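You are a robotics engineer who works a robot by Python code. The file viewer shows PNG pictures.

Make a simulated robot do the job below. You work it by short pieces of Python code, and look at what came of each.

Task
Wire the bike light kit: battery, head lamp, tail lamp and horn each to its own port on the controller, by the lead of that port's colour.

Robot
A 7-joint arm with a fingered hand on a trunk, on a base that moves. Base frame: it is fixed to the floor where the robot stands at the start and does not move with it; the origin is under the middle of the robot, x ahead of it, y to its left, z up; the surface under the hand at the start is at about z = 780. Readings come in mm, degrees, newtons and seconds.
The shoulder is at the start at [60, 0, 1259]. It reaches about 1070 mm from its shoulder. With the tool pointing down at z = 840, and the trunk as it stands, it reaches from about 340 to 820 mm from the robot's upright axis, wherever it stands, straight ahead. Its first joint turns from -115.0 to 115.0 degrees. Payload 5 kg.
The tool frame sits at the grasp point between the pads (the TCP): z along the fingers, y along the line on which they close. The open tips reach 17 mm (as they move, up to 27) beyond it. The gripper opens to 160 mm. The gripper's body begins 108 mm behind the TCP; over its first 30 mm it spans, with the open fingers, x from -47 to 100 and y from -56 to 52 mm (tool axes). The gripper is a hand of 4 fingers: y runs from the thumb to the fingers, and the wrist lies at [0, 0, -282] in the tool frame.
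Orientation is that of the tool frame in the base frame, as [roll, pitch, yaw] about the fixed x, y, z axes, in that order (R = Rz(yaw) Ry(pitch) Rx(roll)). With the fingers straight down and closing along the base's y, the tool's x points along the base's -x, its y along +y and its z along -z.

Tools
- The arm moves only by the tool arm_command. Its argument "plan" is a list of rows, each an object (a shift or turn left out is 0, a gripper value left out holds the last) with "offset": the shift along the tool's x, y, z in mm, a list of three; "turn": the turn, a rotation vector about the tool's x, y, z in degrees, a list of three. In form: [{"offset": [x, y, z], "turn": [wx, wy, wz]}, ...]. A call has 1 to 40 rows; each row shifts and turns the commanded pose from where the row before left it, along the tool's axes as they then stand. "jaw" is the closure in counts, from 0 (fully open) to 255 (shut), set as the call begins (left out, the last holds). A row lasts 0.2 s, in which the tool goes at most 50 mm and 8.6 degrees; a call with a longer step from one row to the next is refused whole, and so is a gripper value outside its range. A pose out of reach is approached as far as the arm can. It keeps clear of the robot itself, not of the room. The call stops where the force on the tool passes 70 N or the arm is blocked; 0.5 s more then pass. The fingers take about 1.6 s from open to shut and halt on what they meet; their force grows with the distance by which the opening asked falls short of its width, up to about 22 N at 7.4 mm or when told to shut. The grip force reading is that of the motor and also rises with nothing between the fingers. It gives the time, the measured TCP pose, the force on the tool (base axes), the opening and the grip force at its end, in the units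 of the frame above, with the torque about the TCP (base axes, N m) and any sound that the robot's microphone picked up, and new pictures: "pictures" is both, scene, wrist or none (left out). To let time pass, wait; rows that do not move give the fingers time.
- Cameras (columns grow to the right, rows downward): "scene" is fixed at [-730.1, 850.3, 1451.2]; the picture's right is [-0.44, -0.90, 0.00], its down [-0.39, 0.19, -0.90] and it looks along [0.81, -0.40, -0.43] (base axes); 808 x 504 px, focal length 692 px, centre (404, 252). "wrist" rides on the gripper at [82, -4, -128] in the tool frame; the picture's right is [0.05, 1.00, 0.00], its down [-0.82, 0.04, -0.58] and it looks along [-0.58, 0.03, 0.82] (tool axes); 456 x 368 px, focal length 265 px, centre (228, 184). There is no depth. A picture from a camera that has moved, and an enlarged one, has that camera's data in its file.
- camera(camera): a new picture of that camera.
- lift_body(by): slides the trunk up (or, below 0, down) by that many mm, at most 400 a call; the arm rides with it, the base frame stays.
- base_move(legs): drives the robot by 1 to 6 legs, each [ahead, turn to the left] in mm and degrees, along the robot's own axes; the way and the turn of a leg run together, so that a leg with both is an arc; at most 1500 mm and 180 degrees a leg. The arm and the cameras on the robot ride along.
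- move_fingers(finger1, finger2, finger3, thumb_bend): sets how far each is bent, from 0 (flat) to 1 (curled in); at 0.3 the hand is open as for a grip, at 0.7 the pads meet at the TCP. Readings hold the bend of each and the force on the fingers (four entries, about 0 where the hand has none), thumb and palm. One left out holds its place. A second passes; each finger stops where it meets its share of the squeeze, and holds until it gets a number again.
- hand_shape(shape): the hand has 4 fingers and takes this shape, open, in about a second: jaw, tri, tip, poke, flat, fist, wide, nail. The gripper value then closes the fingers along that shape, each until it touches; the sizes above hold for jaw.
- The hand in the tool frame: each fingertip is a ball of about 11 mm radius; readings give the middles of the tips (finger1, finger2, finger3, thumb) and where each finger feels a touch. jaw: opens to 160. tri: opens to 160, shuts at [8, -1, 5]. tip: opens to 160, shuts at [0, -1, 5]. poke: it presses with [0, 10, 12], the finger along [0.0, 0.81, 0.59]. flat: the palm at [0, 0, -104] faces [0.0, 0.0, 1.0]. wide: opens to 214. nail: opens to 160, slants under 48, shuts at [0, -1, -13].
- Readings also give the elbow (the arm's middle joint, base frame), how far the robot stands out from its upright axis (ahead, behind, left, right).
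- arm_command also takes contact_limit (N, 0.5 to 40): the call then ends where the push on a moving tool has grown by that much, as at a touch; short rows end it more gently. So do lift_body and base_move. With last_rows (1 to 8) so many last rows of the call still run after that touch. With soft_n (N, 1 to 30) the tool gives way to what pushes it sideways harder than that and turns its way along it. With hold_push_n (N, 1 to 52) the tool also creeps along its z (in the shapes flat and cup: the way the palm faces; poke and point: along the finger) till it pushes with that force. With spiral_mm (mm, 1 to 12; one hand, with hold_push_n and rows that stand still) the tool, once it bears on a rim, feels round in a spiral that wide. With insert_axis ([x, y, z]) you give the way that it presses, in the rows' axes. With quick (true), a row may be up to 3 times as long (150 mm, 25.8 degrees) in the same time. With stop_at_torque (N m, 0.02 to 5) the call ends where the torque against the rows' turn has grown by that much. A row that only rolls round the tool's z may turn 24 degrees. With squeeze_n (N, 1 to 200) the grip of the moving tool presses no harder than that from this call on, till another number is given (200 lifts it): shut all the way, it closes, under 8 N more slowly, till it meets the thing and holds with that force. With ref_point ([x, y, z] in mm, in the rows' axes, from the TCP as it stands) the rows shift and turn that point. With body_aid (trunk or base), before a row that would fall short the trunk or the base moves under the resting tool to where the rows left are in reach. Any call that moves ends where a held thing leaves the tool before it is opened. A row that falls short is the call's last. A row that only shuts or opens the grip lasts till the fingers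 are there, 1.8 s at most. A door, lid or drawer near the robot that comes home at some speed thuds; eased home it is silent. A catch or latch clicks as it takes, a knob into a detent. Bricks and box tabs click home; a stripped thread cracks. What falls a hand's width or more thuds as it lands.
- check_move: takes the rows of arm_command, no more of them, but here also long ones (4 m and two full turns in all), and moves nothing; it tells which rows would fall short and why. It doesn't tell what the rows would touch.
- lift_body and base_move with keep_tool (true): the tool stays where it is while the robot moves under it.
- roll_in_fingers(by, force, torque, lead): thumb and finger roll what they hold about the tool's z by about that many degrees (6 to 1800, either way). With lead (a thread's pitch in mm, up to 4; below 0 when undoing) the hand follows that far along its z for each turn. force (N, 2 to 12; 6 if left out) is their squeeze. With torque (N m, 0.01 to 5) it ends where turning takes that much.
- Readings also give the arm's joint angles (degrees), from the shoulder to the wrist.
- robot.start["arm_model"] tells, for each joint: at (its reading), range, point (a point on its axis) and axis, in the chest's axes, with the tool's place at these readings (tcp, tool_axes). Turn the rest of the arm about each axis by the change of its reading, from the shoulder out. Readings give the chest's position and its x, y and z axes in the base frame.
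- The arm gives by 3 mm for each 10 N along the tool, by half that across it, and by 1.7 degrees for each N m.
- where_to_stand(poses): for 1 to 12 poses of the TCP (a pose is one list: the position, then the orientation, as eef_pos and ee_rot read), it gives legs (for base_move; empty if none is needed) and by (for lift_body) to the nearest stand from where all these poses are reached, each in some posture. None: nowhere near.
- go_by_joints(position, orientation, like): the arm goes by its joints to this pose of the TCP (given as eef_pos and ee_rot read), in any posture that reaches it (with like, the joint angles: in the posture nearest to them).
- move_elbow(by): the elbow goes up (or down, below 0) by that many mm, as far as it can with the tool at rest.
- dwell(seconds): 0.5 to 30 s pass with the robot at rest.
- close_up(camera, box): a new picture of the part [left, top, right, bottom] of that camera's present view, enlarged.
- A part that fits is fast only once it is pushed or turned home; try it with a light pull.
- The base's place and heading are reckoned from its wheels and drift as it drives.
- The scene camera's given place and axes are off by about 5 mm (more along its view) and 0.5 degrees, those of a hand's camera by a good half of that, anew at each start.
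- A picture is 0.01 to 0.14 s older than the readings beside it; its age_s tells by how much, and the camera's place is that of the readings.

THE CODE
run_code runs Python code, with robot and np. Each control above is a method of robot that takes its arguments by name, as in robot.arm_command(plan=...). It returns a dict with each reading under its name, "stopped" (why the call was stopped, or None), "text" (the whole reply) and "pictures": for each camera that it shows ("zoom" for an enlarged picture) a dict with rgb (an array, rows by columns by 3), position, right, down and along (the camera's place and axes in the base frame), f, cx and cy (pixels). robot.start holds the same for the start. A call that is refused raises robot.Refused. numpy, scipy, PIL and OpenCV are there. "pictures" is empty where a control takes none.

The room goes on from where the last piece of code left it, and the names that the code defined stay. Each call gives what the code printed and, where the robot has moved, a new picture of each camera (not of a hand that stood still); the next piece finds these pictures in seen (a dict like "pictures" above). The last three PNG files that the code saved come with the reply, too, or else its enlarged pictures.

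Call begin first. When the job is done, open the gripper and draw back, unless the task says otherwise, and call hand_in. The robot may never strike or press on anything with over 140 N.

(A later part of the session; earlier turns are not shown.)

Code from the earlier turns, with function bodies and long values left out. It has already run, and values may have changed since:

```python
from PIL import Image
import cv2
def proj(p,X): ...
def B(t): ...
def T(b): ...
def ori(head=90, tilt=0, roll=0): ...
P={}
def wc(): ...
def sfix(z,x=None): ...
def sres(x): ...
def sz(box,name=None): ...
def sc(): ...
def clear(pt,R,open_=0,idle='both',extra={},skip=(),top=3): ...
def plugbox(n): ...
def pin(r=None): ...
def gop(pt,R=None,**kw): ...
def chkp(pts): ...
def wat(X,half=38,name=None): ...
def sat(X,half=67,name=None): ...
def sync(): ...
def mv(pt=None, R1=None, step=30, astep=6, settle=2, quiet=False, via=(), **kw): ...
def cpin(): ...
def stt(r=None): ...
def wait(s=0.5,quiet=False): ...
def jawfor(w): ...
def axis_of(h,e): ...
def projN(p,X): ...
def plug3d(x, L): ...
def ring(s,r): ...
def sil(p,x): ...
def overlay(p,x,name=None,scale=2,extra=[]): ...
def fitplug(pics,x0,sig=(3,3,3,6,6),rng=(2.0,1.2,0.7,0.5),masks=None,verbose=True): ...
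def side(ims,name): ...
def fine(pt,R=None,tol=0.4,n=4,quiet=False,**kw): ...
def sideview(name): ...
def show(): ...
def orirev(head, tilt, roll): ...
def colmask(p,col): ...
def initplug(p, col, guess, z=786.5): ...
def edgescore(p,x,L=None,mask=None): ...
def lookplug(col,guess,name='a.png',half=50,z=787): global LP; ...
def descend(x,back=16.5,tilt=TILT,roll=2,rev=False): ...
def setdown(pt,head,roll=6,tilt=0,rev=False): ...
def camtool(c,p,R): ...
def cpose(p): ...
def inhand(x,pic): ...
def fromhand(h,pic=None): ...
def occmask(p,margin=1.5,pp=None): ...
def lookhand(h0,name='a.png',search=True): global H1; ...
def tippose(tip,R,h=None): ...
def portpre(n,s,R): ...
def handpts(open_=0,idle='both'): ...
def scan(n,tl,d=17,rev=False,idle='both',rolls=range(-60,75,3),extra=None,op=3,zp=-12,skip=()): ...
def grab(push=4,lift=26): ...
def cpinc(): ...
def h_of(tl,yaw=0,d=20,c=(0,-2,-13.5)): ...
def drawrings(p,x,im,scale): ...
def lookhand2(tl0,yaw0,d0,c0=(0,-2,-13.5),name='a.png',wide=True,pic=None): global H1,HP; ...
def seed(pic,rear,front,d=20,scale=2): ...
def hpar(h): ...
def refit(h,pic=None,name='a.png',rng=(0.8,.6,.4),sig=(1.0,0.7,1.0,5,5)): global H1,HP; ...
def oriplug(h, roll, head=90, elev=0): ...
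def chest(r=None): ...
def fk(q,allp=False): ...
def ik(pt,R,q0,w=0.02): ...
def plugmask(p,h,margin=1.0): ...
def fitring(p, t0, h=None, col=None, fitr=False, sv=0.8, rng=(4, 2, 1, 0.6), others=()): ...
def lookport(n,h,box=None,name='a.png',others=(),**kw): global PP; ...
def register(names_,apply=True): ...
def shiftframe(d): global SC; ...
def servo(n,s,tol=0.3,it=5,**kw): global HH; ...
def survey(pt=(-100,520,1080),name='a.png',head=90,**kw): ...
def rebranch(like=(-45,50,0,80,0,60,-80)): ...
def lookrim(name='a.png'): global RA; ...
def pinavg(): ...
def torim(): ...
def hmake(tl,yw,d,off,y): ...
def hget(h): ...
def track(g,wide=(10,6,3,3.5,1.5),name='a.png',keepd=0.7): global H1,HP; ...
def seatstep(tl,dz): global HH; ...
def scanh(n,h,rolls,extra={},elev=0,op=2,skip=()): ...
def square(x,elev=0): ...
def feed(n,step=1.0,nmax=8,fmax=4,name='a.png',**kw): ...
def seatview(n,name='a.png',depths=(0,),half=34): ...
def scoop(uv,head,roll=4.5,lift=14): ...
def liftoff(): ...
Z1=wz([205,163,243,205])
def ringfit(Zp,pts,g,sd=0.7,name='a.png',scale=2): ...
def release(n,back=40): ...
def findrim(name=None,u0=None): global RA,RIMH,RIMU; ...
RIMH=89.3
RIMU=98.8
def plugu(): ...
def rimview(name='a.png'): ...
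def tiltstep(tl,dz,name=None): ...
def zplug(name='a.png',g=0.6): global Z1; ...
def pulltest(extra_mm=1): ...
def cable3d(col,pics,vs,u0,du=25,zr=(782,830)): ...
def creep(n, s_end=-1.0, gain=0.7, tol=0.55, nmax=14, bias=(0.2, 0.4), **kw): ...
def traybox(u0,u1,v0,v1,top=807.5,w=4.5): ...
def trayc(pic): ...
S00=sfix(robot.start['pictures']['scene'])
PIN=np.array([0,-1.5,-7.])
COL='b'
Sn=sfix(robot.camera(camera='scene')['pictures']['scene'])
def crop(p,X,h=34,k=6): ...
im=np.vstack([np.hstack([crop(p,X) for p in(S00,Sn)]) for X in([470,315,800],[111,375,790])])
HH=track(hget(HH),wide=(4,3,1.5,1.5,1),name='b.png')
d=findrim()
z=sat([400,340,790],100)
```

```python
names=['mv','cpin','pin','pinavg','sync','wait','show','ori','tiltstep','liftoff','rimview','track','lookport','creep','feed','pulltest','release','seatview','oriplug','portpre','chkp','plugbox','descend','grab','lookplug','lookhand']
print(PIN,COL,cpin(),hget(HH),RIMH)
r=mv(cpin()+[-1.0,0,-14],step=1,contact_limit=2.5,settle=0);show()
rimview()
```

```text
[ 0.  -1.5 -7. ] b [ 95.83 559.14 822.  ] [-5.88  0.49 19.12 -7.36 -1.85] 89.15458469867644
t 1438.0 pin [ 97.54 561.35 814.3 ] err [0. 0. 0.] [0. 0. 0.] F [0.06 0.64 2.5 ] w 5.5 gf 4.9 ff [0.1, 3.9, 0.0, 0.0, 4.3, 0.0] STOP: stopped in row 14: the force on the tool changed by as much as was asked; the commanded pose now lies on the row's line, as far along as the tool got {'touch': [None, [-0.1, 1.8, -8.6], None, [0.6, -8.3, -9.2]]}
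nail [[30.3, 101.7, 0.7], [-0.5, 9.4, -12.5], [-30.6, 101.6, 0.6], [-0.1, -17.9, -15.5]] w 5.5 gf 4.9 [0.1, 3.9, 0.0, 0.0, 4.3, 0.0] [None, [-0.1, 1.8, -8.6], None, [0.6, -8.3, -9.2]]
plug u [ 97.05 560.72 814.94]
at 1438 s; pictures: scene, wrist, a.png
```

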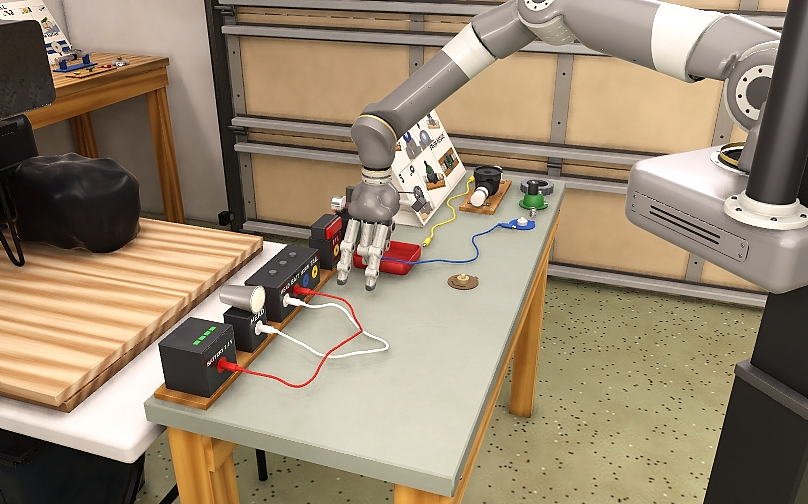

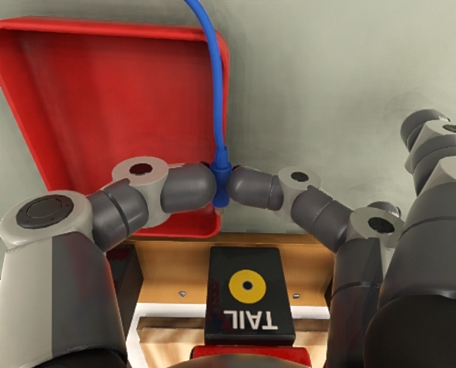

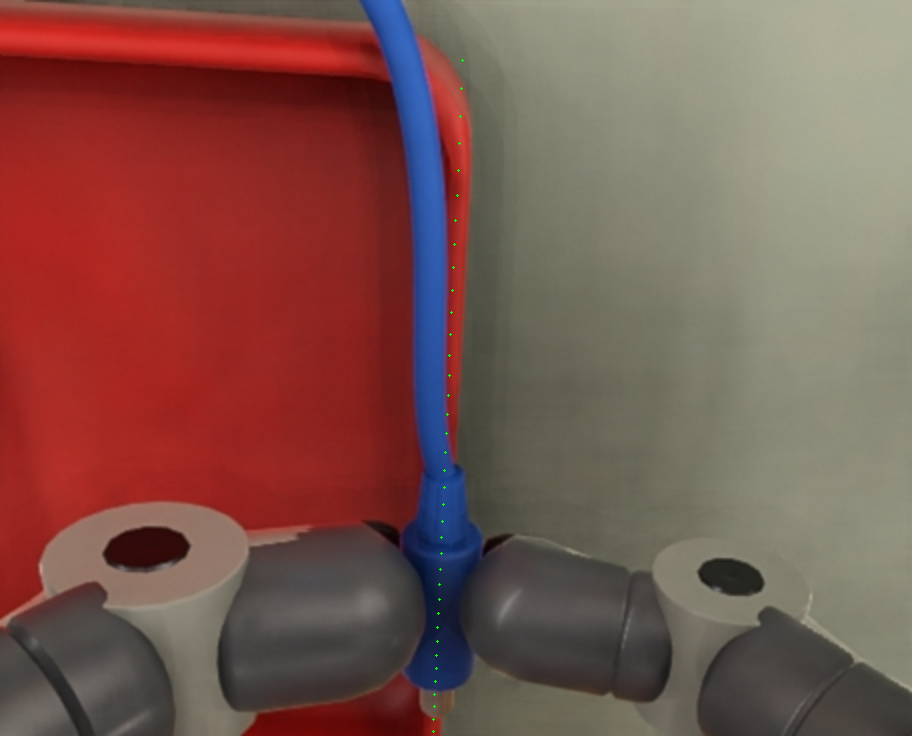

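```python
PIN=np.array([-0.5,-1.5,-13.5]);RH=RIMH
mv(squeeze_n=2)
tiltstep(12,-3);tiltstep(22,-1.3);tiltstep(31,-0.8,'a.png')
```

```text
t 1439.1 pin [ 98.18 559.59 822.21] err [ 0.66 -2.04  1.4 ] [0. 0. 0.] F [1.41 0.16 2.2 ] w 4.8 gf 2.1 ff [0.0, 2.6, 0.1, 0.0, 3.1, 0.0]  {'touch': [None, [-0.4, 3.2, -7.7], None, [0.2, -8.9, -8.3]]}
tl 12 F [ 1.15 -0.14  6.97] w 5.7 pin [ 96.79 560.33 820.71] cmd [ 97.52 561.63 817.81] touch [None, [0.8, 2.8, -8.7], None, [1.1, -8.0, -9.3]]
tl 22 F [ 0.92 -0.41  7.56] w 5.8 pin [ 96.66 560.28 819.69] cmd [ 97.52 561.63 816.51] touch [None, [1.1, 3.1, -9.3], None, [1.5, -7.4, -10.6]]
tl 31 F [ 1.26 -1.17  7.81] w 5.9 pin [ 97.37 558.49 818.43] cmd [ 97.52 561.63 815.71] touch [None, [1.5, 3.5, -9.0], None, [1.5, -7.2, -11.4]]
at 1445 s; pictures: scene, wrist, a.png
```

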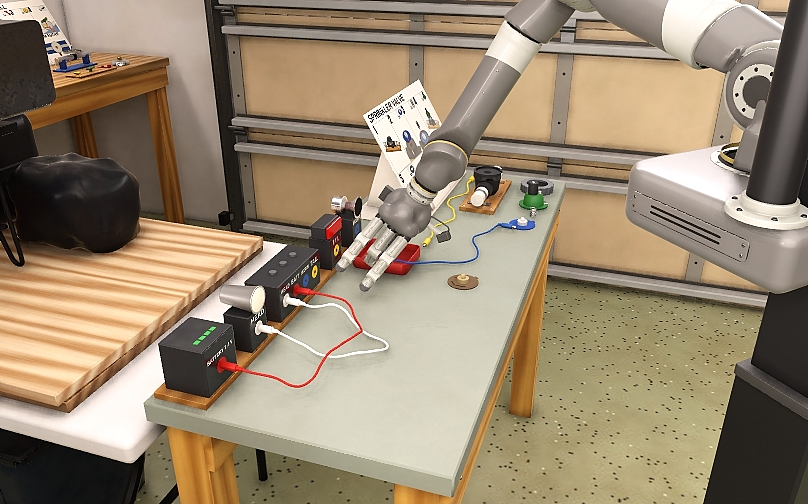

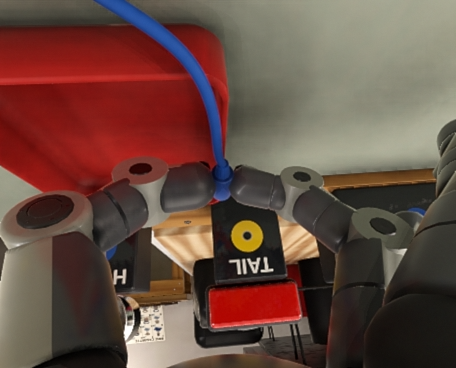

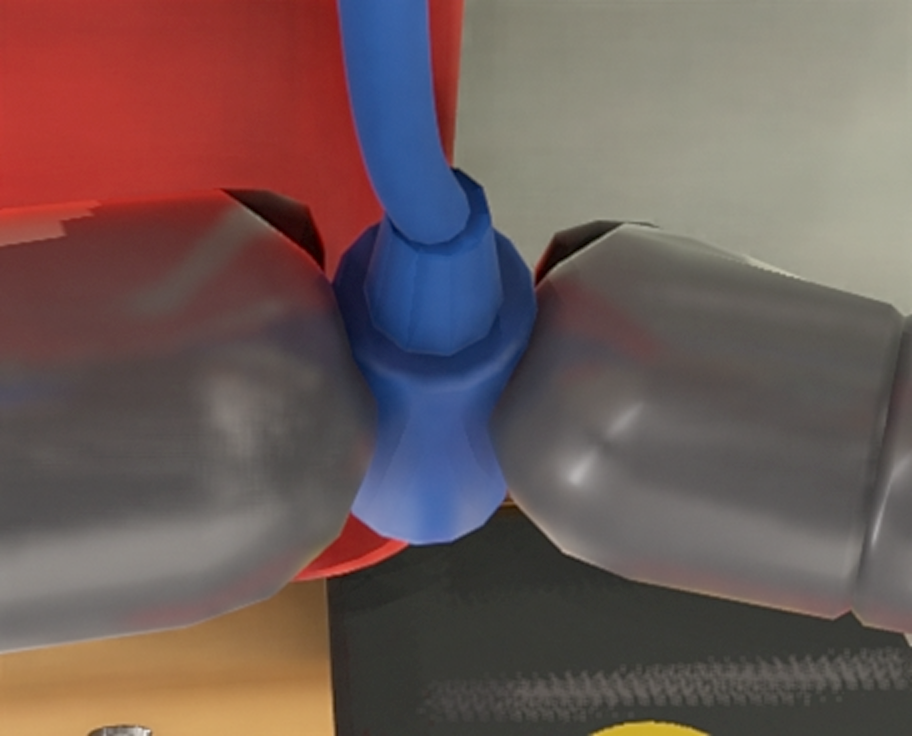

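```python
tiltstep(39,-0.8,'a.png')
```

```text
tl 39 F [ 1.17 -0.47  8.42] w 6.1 pin [ 96.13 560.18 818.04] cmd [ 97.52 561.63 814.91] touch [None, [0.9, 4.5, -10.9], None, [0.7, -8.4, -13.3]]
at 1447 s; pictures: scene, wrist, a.png
```

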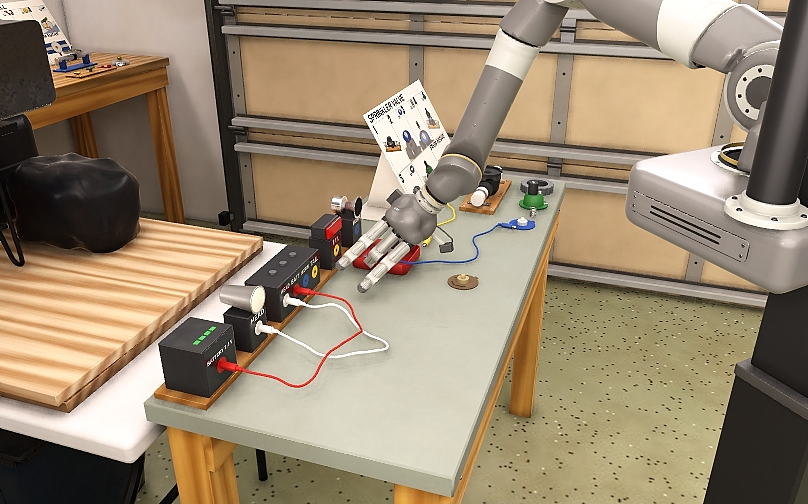

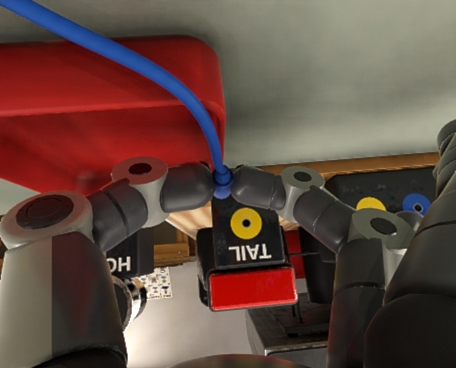

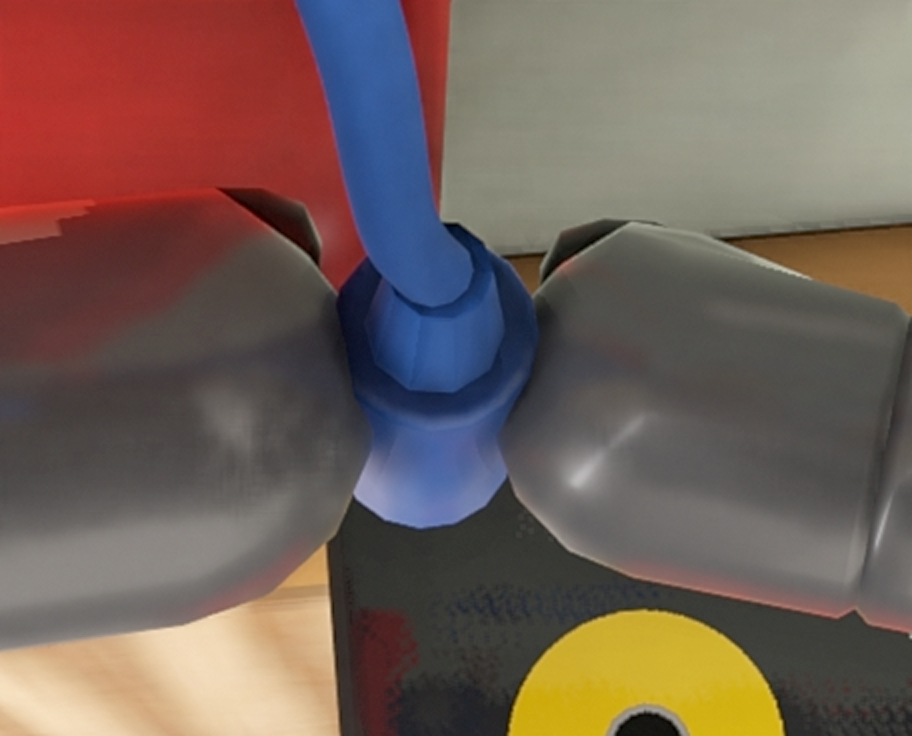

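```python
tiltstep(42,-1.3,'a.png')
```

```text
tl 42 F [-0.47 -0.66  6.71] w 6.1 pin [ 95.68 559.17 816.02] cmd [ 97.52 561.63 813.61] touch [None, [0.4, 3.9, -11.1], None, [1.4, -6.5, -13.0]]
at 1448 s; pictures: scene, wrist, a.png
```

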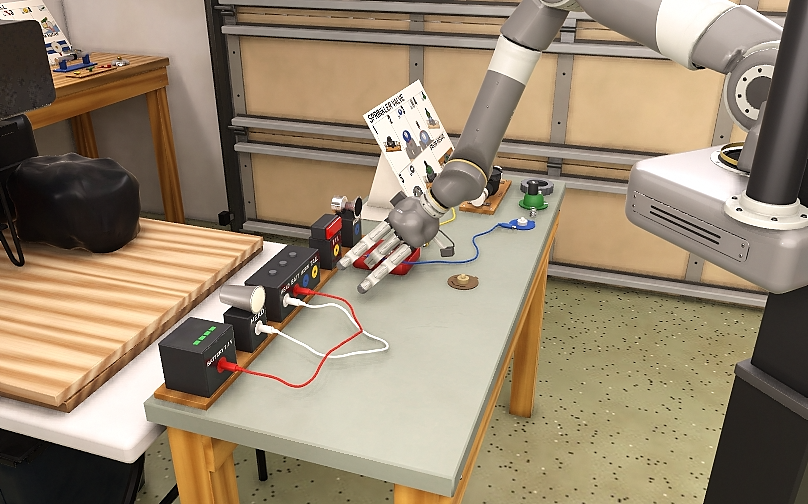

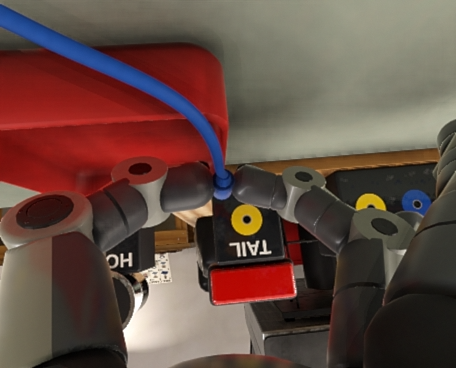

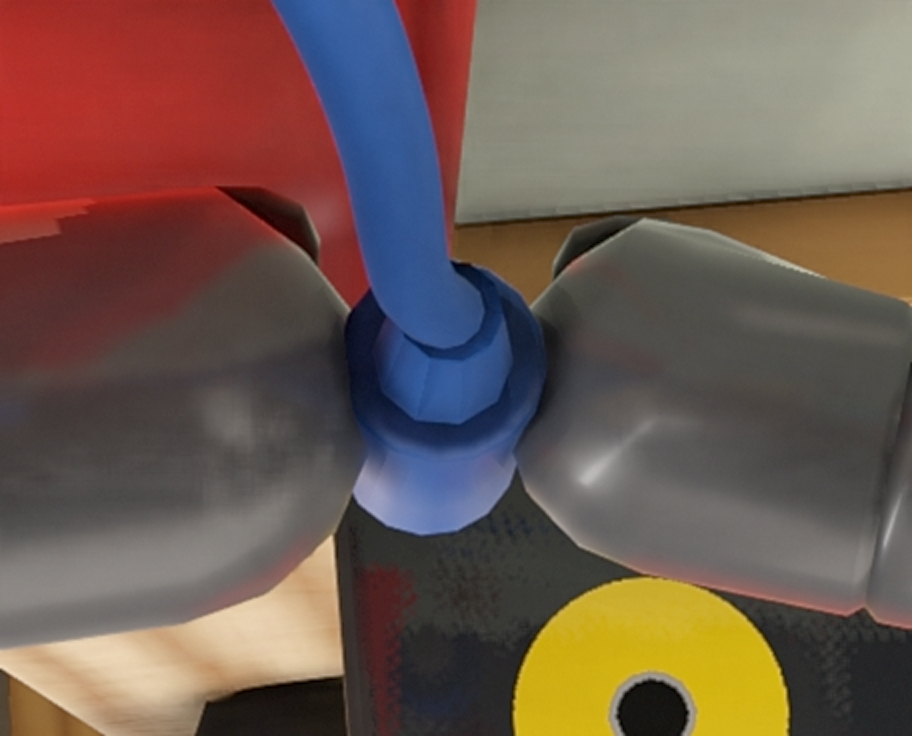

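```python
liftoff()
mv(cpin()+[-40,-10,25])
HH=track([40,0,18.5,-1,-0.3],wide=(4,3,0.5,1.5,1),keepd=0.4,name='b.png')
zplug('a.png');show()
```

```text
nail [[29.9, 101.9, 1.0], [0.0, 12.2, -11.1], [-29.9, 102.6, 1.1], [-0.1, -18.0, -14.3]] w 5.4 gf 4.7 [0.0, 5.7, 0.0, 0.0, 6.0, 0.0] [None, [0.9, 4.0, -10.2], None, [0.8, -8.1, -12.0]]
nail [[30.0, 99.7, 1.5], [0.0, 12.2, -11.1], [-29.8, 100.6, 1.0], [-0.1, -18.0, -14.3]] w 4.9 gf 5.4 [0.0, 5.6, 0.1, 0.1, 5.8, 0.0] [None, [0.7, 3.9, -10.8], None, [1.8, -7.9, -12.0]]
nail [[30.0, 99.7, 1.5], [0.0, 12.2, -11.1], [-29.5, 99.2, 2.6], [-0.1, -18.0, -12.9]] w 4.4 gf 4.2 [0.1, 5.9, 0.1, 0.1, 6.1, 0.1] [None, [0.8, 4.8, -10.0], None, [1.5, -7.7, -12.3]]
nail [[29.2, 96.0, 3.8], [0.0, 12.2, -11.1], [-30.5, 95.3, 5.1], [0.6, -18.0, -13.4]] w 5.2 gf 9.7 [0.0, 9.9, 0.0, 0.0, 10.1, 0.0] [None, [0.6, 3.6, -11.5], None, [1.1, -7.5, -12.5]]
t 1453.1 pin [ 57.39 549.66 859.2 ] err [-0.16 -1.97  0.59] [0.   0.16 0.01] F [ 0.28  0.14 -0.1 ] w 5.1 gf 10.0 ff [0.0, 9.6, 0.0, 0.0, 10.0, 0.0]  {'touch': [None, [0.6, 3.8, -11.5], None, [1.1, -7.1, -12.6]]}
   tilt 41.0 yaw -1.1 d 19.4 off -0.7 y -1.2 tip [-22.34  -1.79   5.69]
nail [[30.0, 94.7, 5.1], [0.0, 12.2, -11.1], [-30.2, 94.0, 5.6], [0.6, -18.0, -13.4]] w 5.1 gf 10.0 [0.0, 9.6, 0.0, 0.0, 10.0, 0.0] [None, [0.6, 3.8, -11.5], None, [1.1, -7.1, -12.6]]
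at 1453 s; pictures: scene, wrist, b.png, a.png
```

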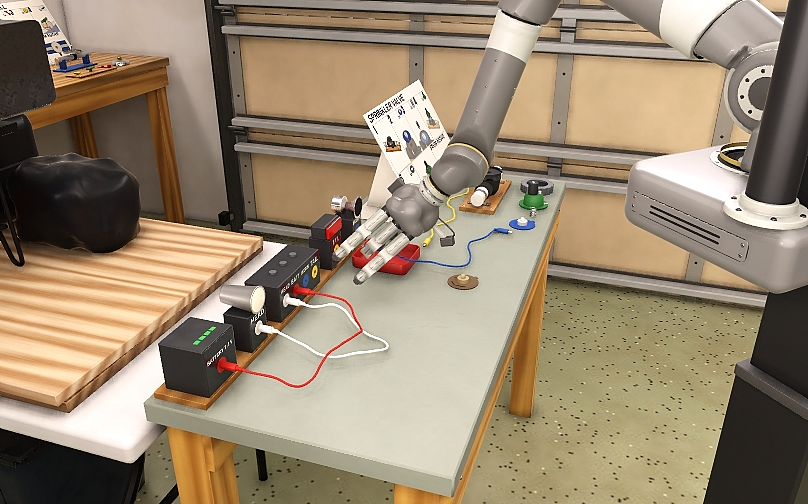

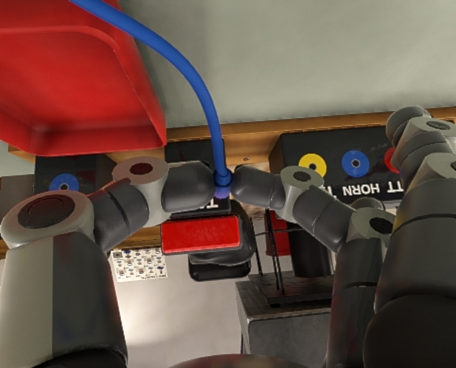

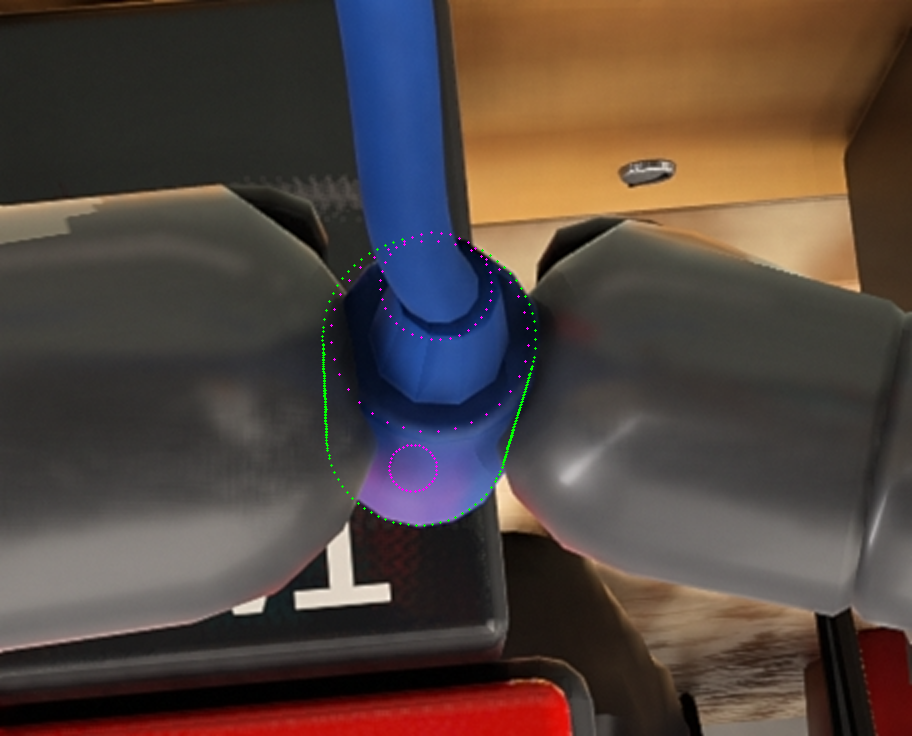

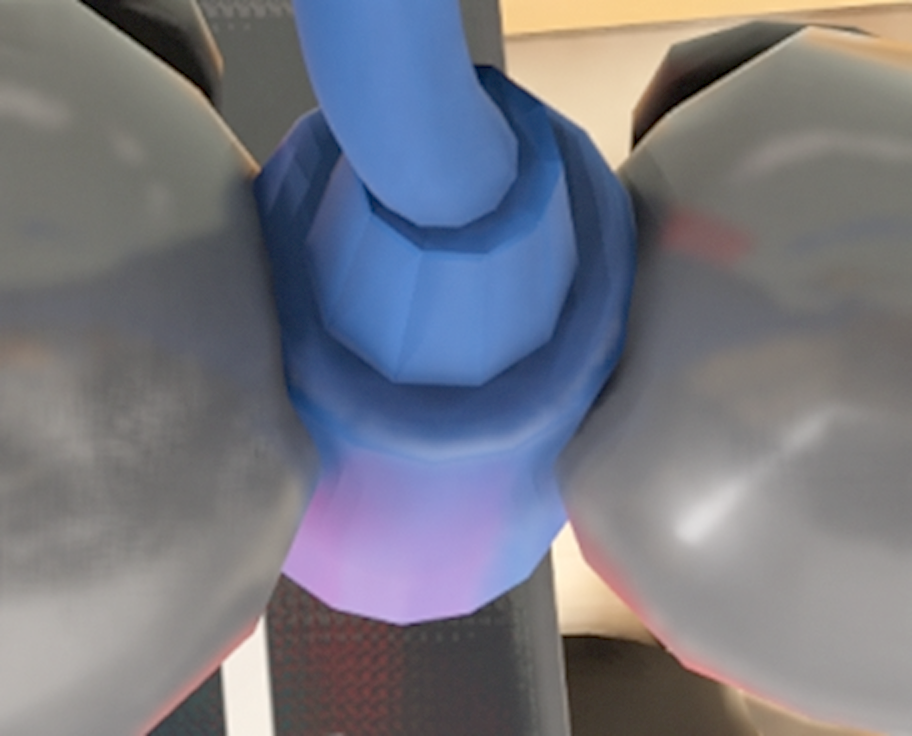

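```python
pts={(-35.8,2.95):[(371,207),(422,251),(487,252),(536,217),(556,165),(545,105),(497,67)],
(-26,4.1):[(308,250),(325,330),(393,382),(480,384),(552,340),(578,262)],
(-25,6.1):[(255,180),(300,118),(590,135),(630,200),(636,265),(625,345)],
(-0.6,6.1):[(283,572),(335,610),(403,624),(470,612),(530,570),(567,520)]}
H2=ringfit(Z1,pts,hget(HH),sd=1.5)
EX={'pr':plugbox('cr'),'pw':plugbox('cw')}
scanh('cb',H2,[30,33,35,37,40,43],extra=EX)
```

```text
tilt 40.3 yaw -1.6 d 22.9 off -1.6 y -0.6 tip [-24.61  -1.54   8.36] res [-0.19 -0.04 -0.06 -0.16 -0.19 -0.03 -0.1  -0.2   0.08  0.13  0.1   0.18  0.05 -0.03  0.05  0.08  0.07 -0.15  0.05 -0.02  0.05 -0.   -0.03 -0.12
 -0.01]
30 [(2.8, 'ctl', 'f3'), (4.3, 'pr', 'f2'), (7.1, 'pw', 'f1'), (11.1, 'ctl', 'th')]
33 [(5.8, 'pr', 'f2'), (6.9, 'ctl', 'f3'), (11.0, 'pw', 'f1'), (11.1, 'ctl', 'th')]
35 [(6.8, 'pr', 'f2'), (9.6, 'ctl', 'f3'), (11.1, 'ctl', 'th'), (11.4, 'board', 'th')]
37 [(7.8, 'pr', 'f2'), (10.5, 'board', 'th'), (11.1, 'ctl', 'th'), (12.1, 'ctl', 'f2')]
40 [(9.1, 'pr', 'f2'), (9.3, 'board', 'th'), (11.1, 'ctl', 'th'), (12.1, 'ctl', 'f2')]
43 [(8.3, 'board', 'th'), (10.3, 'pr', 'f2'), (11.1, 'ctl', 'th'), (12.1, 'ctl', 'f2')]
at 1453 s; pictures: a.png
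```

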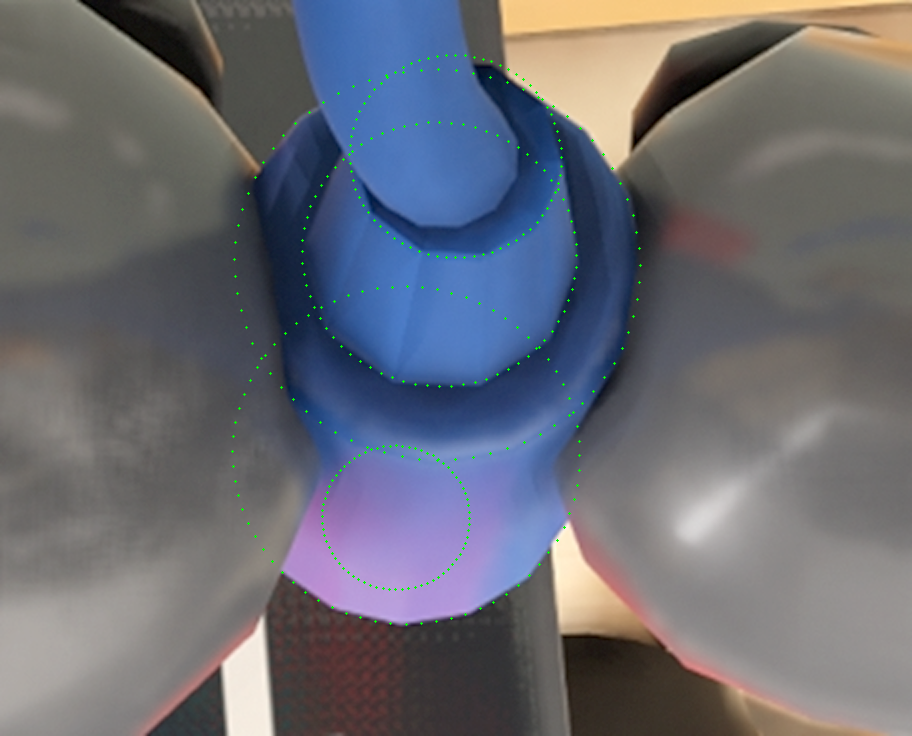

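```python
HH=H2
RI=oriplug(HH,37);pre=portpre('cb',45,RI)+[0,0,6]
mid=np.array([pre[0]+30,pre[1]-15,875])
print(pre,cpin())
r=chkp([(mid,RI),(pre,RI),(portpre('cb',-12,RI),RI)])
```

```text
[-64.22 562.28 837.28] [ 57.52 551.63 858.61]
4 every row is in reach
at 1453 s; pictures: scene, wrist
```

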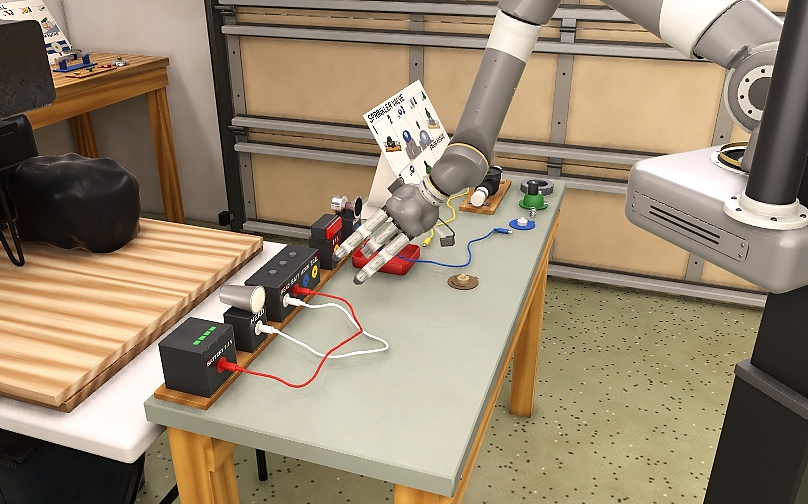

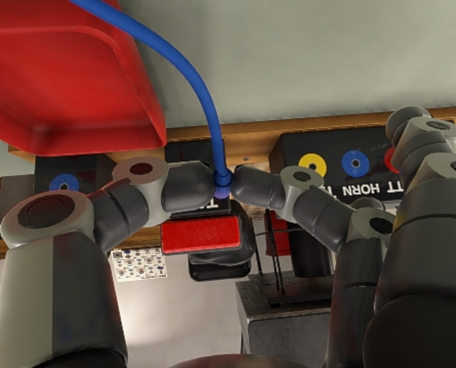

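```python
mv([20,548,875],RI,step=10,astep=4,quiet=True)
mv(mid,RI,step=12,quiet=True)
mv(pre,RI,step=8,contact_limit=3);show()
KW=dict(others=[(40.2,0,-0.2)])
e,t,x=lookport('cb',HH,sv=2.5,**KW)
z=sat([200,420,790],150);Image.fromarray(z['rgb']).save('b.png')
```

```text
t 1459.6 pin [-64.97 561.12 837.75] err [-0.75 -1.17  0.46] [-0.21  0.15 -0.07] F [ 0.43 -0.56  0.2 ] w 4.4 gf 10.0 ff [0.0, 11.1, 0.0, 0.0, 11.5, 0.0]  {'touch': [None, [1.5, 3.4, -11.0], None, [1.0, -8.7, -12.0]]}
nail [[29.9, 94.2, 6.0], [1.4, 10.7, -10.6], [-30.2, 94.0, 5.6], [0.2, -16.9, -13.6]] w 4.4 gf 10.0 [0.0, 11.1, 0.0, 0.0, 11.5, 0.0] [None, [1.5, 3.4, -11.0], None, [1.0, -8.7, -12.0]]
ring [-66.28 641.22 829.95  12.68] n 183 tip [-65.99 592.47 836.98] head 90.0 elev -0.1 ring-tip [-0.29 48.75 -7.03]
at 1460 s; pictures: scene, wrist, a.png, b.png
```

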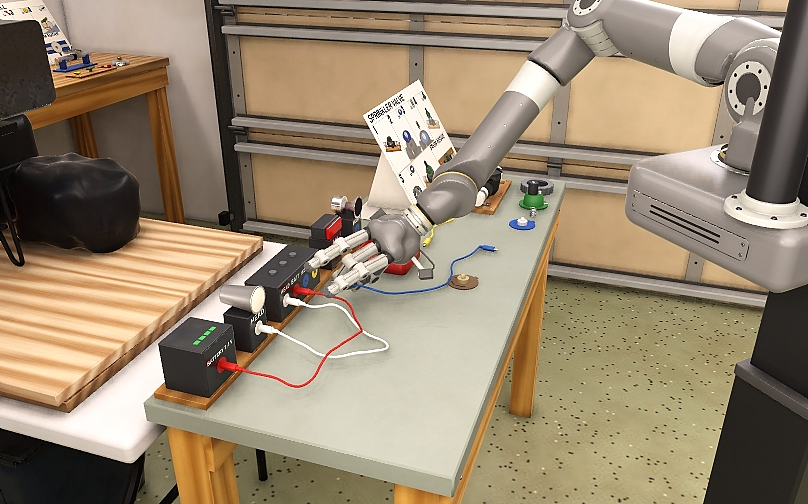

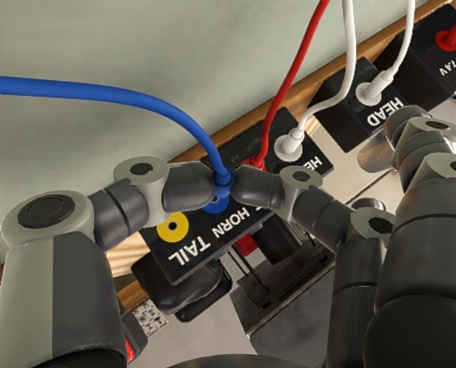

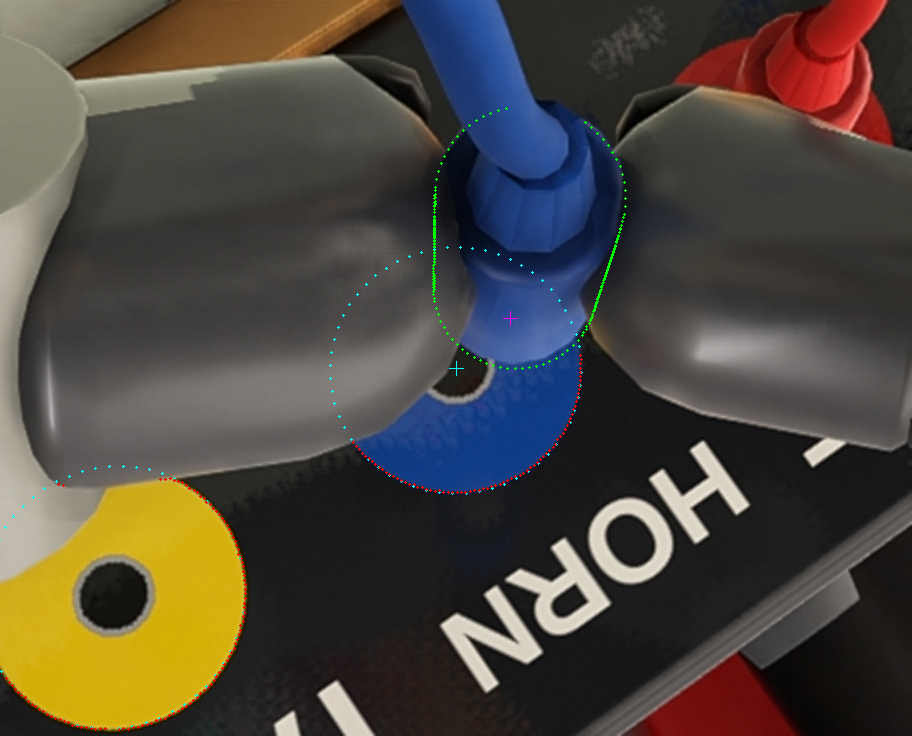

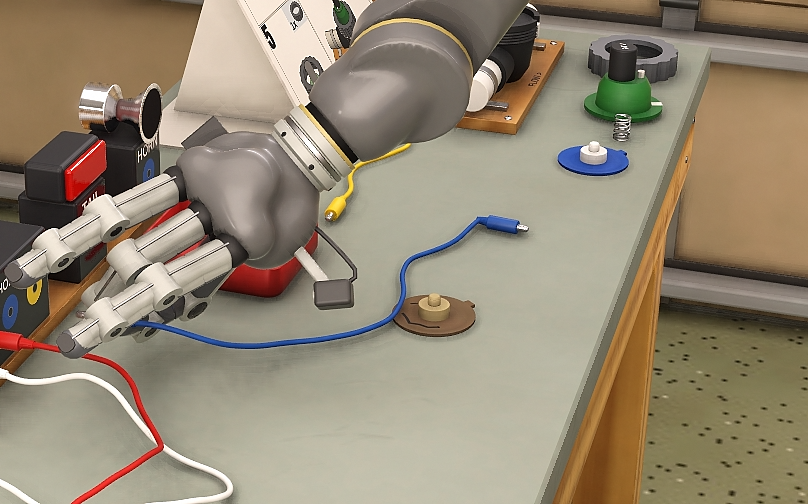

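```python
zplug('a.png',g=0.55)
z=sat(pin(),45);Image.fromarray(z['rgb']).save('b.png')
```

```text
at 1460 s; pictures: a.png, b.png
```

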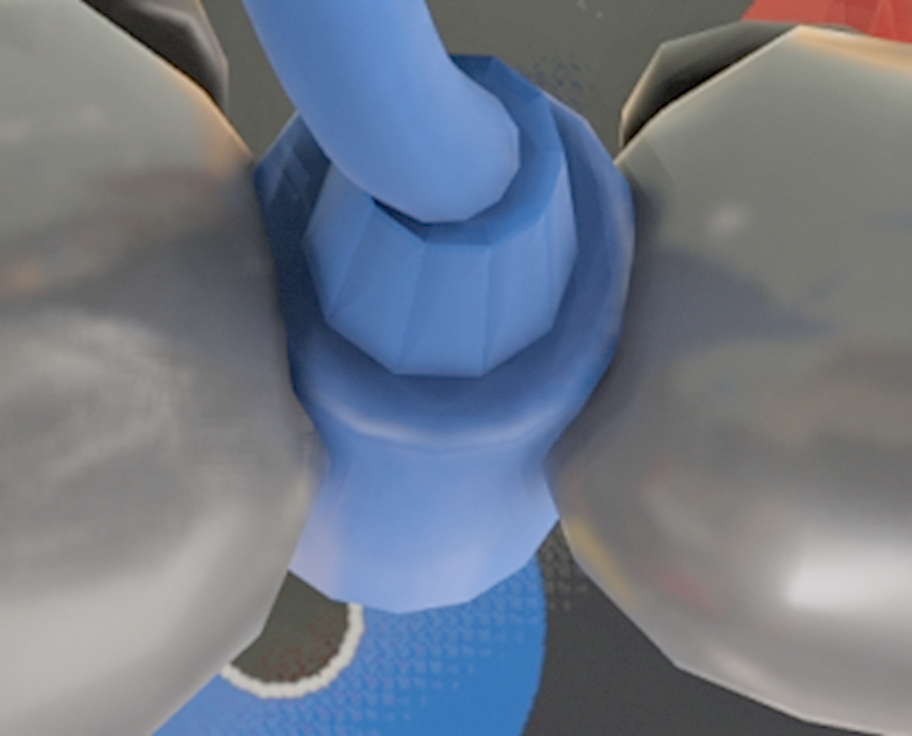

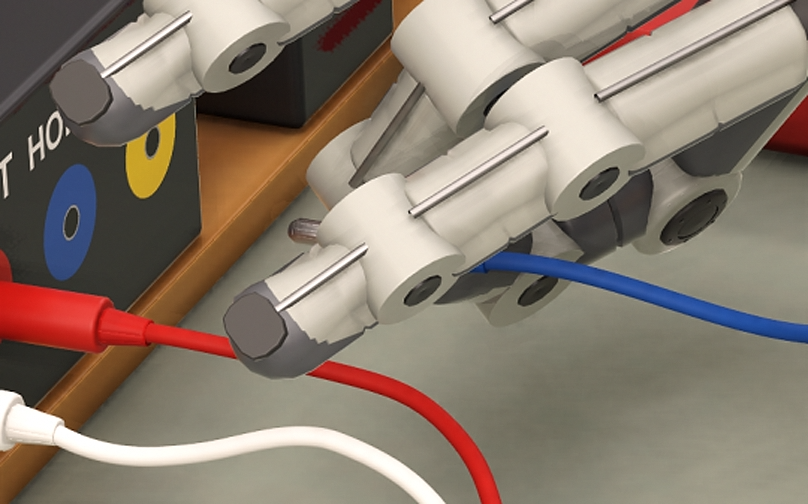

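```python
pts={(-35.8,2.95):[(374,203),(422,243),(489,243),(540,209),(559,155),(545,95),(493,57)],
(-26,4.1):[(304,245),(326,323),(396,374),(482,376),(552,332),(578,252)],
(-25,6.1):[(256,170),(298,115),(587,120),(628,185),(635,255),(618,340)],
(-0.6,6.1):[(287,568),(338,600),(400,611),(465,602),(520,568),(557,518)]}
H2=ringfit(Z1,pts,hget(HH),sd=1.5)
im=cv2.resize(z['rgb'],None,fx=1.5,fy=1.5,interpolation=cv2.INTER_CUBIC)
x=fromhand(H2,Z1)
for s_,r_ in[(9.5,1.7),(8,2.75),(0,6),(-26,6),(-36.5,2.9)]:
    for a in projN(z,plug3d(x,ring(s_,r_)[::2]))*1.5:cv2.circle(im,(int(a[0]),int(a[1])),1,(0,255,0),-1)
for a in projN(z,plug3d(np.array([*t[:3],90,0.]),ring(0,12.69)[::2]))*1.5:cv2.circle(im,(int(a[0]),int(a[1])),1,(255,255,0),-1)
Image.fromarray(im).save('b.png')
```

```text
tilt 40.6 yaw -1.9 d 23.2 off -2.0 y -0.7 tip [-24.51  -1.72   8.96] res [-0.15 -0.03 -0.11 -0.1  -0.13 -0.01 -0.08 -0.05  0.11  0.13  0.15  0.21  0.07 -0.03 -0.04  0.18  0.12 -0.16 -0.1   0.    0.02 -0.05  0.   -0.03
 -0.07]
at 1460 s; pictures: a.png, b.png
```

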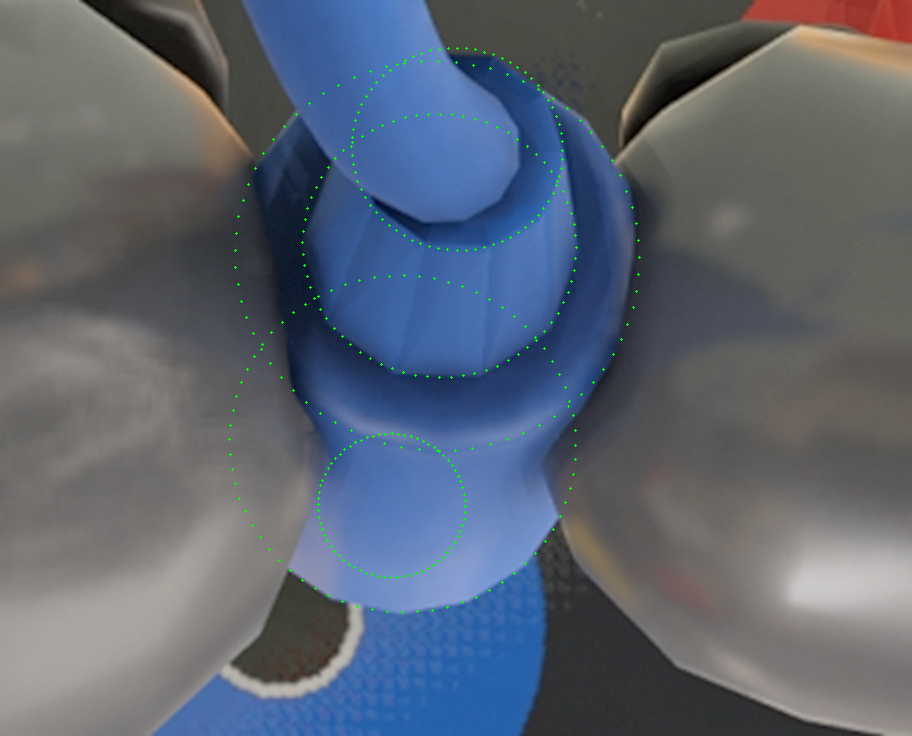

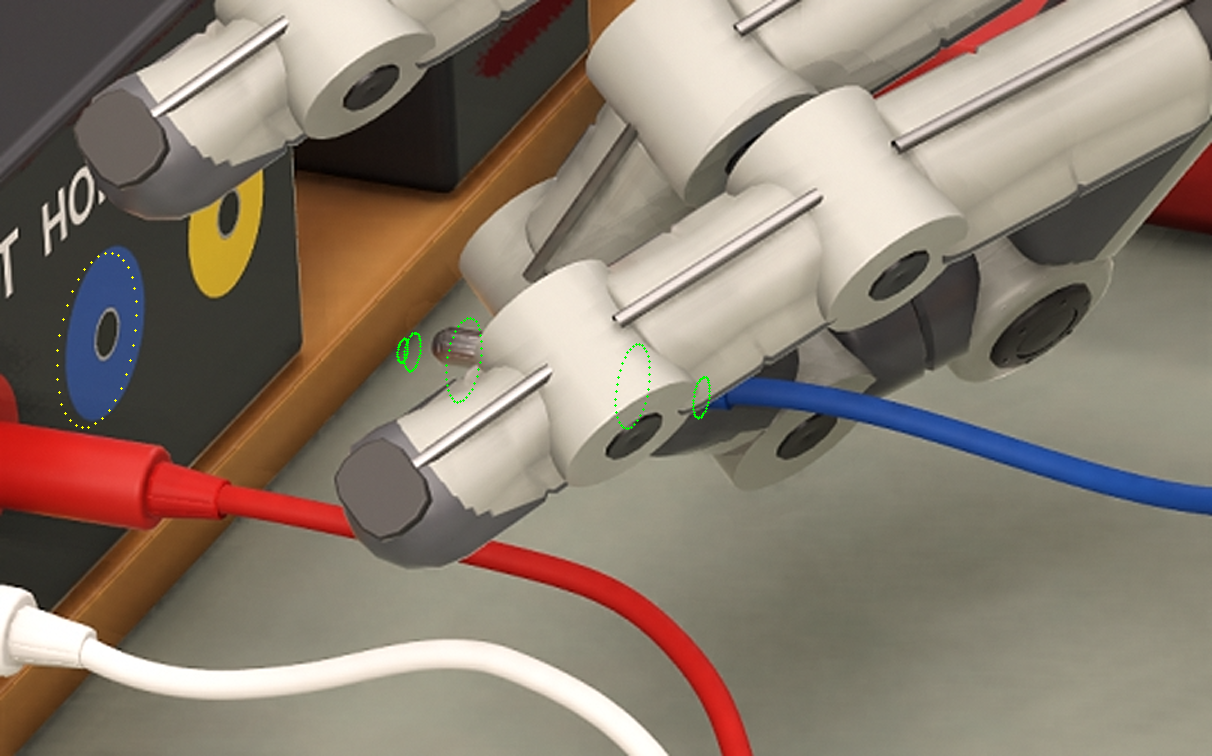

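```python
g=hget(H2).copy();g[2]=19.7
HH=ringfit(Z1,pts,g,sd=0.03,name='c.png')
scanh('cb',HH,[35,37,40],extra=EX)
RI=oriplug(HH,37)
x=fromhand(HH,wc());square(x)
e,t,x=lookport('cb',HH,sv=2.5,**KW)
mv(cpin()+e-[0,22,0],step=4,contact_limit=3,quiet=True)
e,t,x=lookport('cb',HH,sv=2.5,**KW)
mv(cpin()+e-[0,8,0],step=3,contact_limit=3,quiet=True)
e,t,x=lookport('cb',HH,sv=2.5,**KW)
z=sat(T(P['cb'])+[0,-20,0],45);Image.fromarray(z['rgb']).save('b.png')
```

```text
tilt 41.1 yaw -1.8 d 19.7 off -1.1 y -0.8 tip [-22.27  -1.74   6.24] res [-0.28 -0.12 -0.16 -0.13 -0.17 -0.09 -0.21 -0.22 -0.03  0.03  0.08  0.15 -0.01 -0.29 -0.31 -0.02 -0.05 -0.29 -0.21 -0.05 -0.01 -0.06  0.   -0.05
 -0.12]
35 [(6.2, 'pr', 'f2'), (7.9, 'ctl', 'th'), (8.7, 'board', 'th'), (9.0, 'ctl', 'f2')]
37 [(7.2, 'pr', 'f2'), (7.8, 'board', 'th'), (7.9, 'ctl', 'th'), (9.0, 'ctl', 'f2')]
40 [(6.5, 'board', 'th'), (7.9, 'ctl', 'th'), (8.5, 'pr', 'f2'), (9.0, 'ctl', 'f2')]
ring [-66.96 642.23 830.86  12.68] n 166 tip [-66.23 590.29 838.29] head 89.8 elev -0.1 ring-tip [-0.73 51.94 -7.43]
ring [-65.34 642.87 830.88  12.67] n 141 tip [-66.22 621.42 829.04] head 89.8 elev 0.0 ring-tip [ 0.88 21.45  1.84]
ring [-66.27 642.06 832.01  12.68] n 90 tip [-65.14 635.32 832.76] head 89.8 elev 0.1 ring-tip [-1.13  6.74 -0.75]
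at 1464 s; pictures: scene, wrist, c.png, a.png, b.png
```

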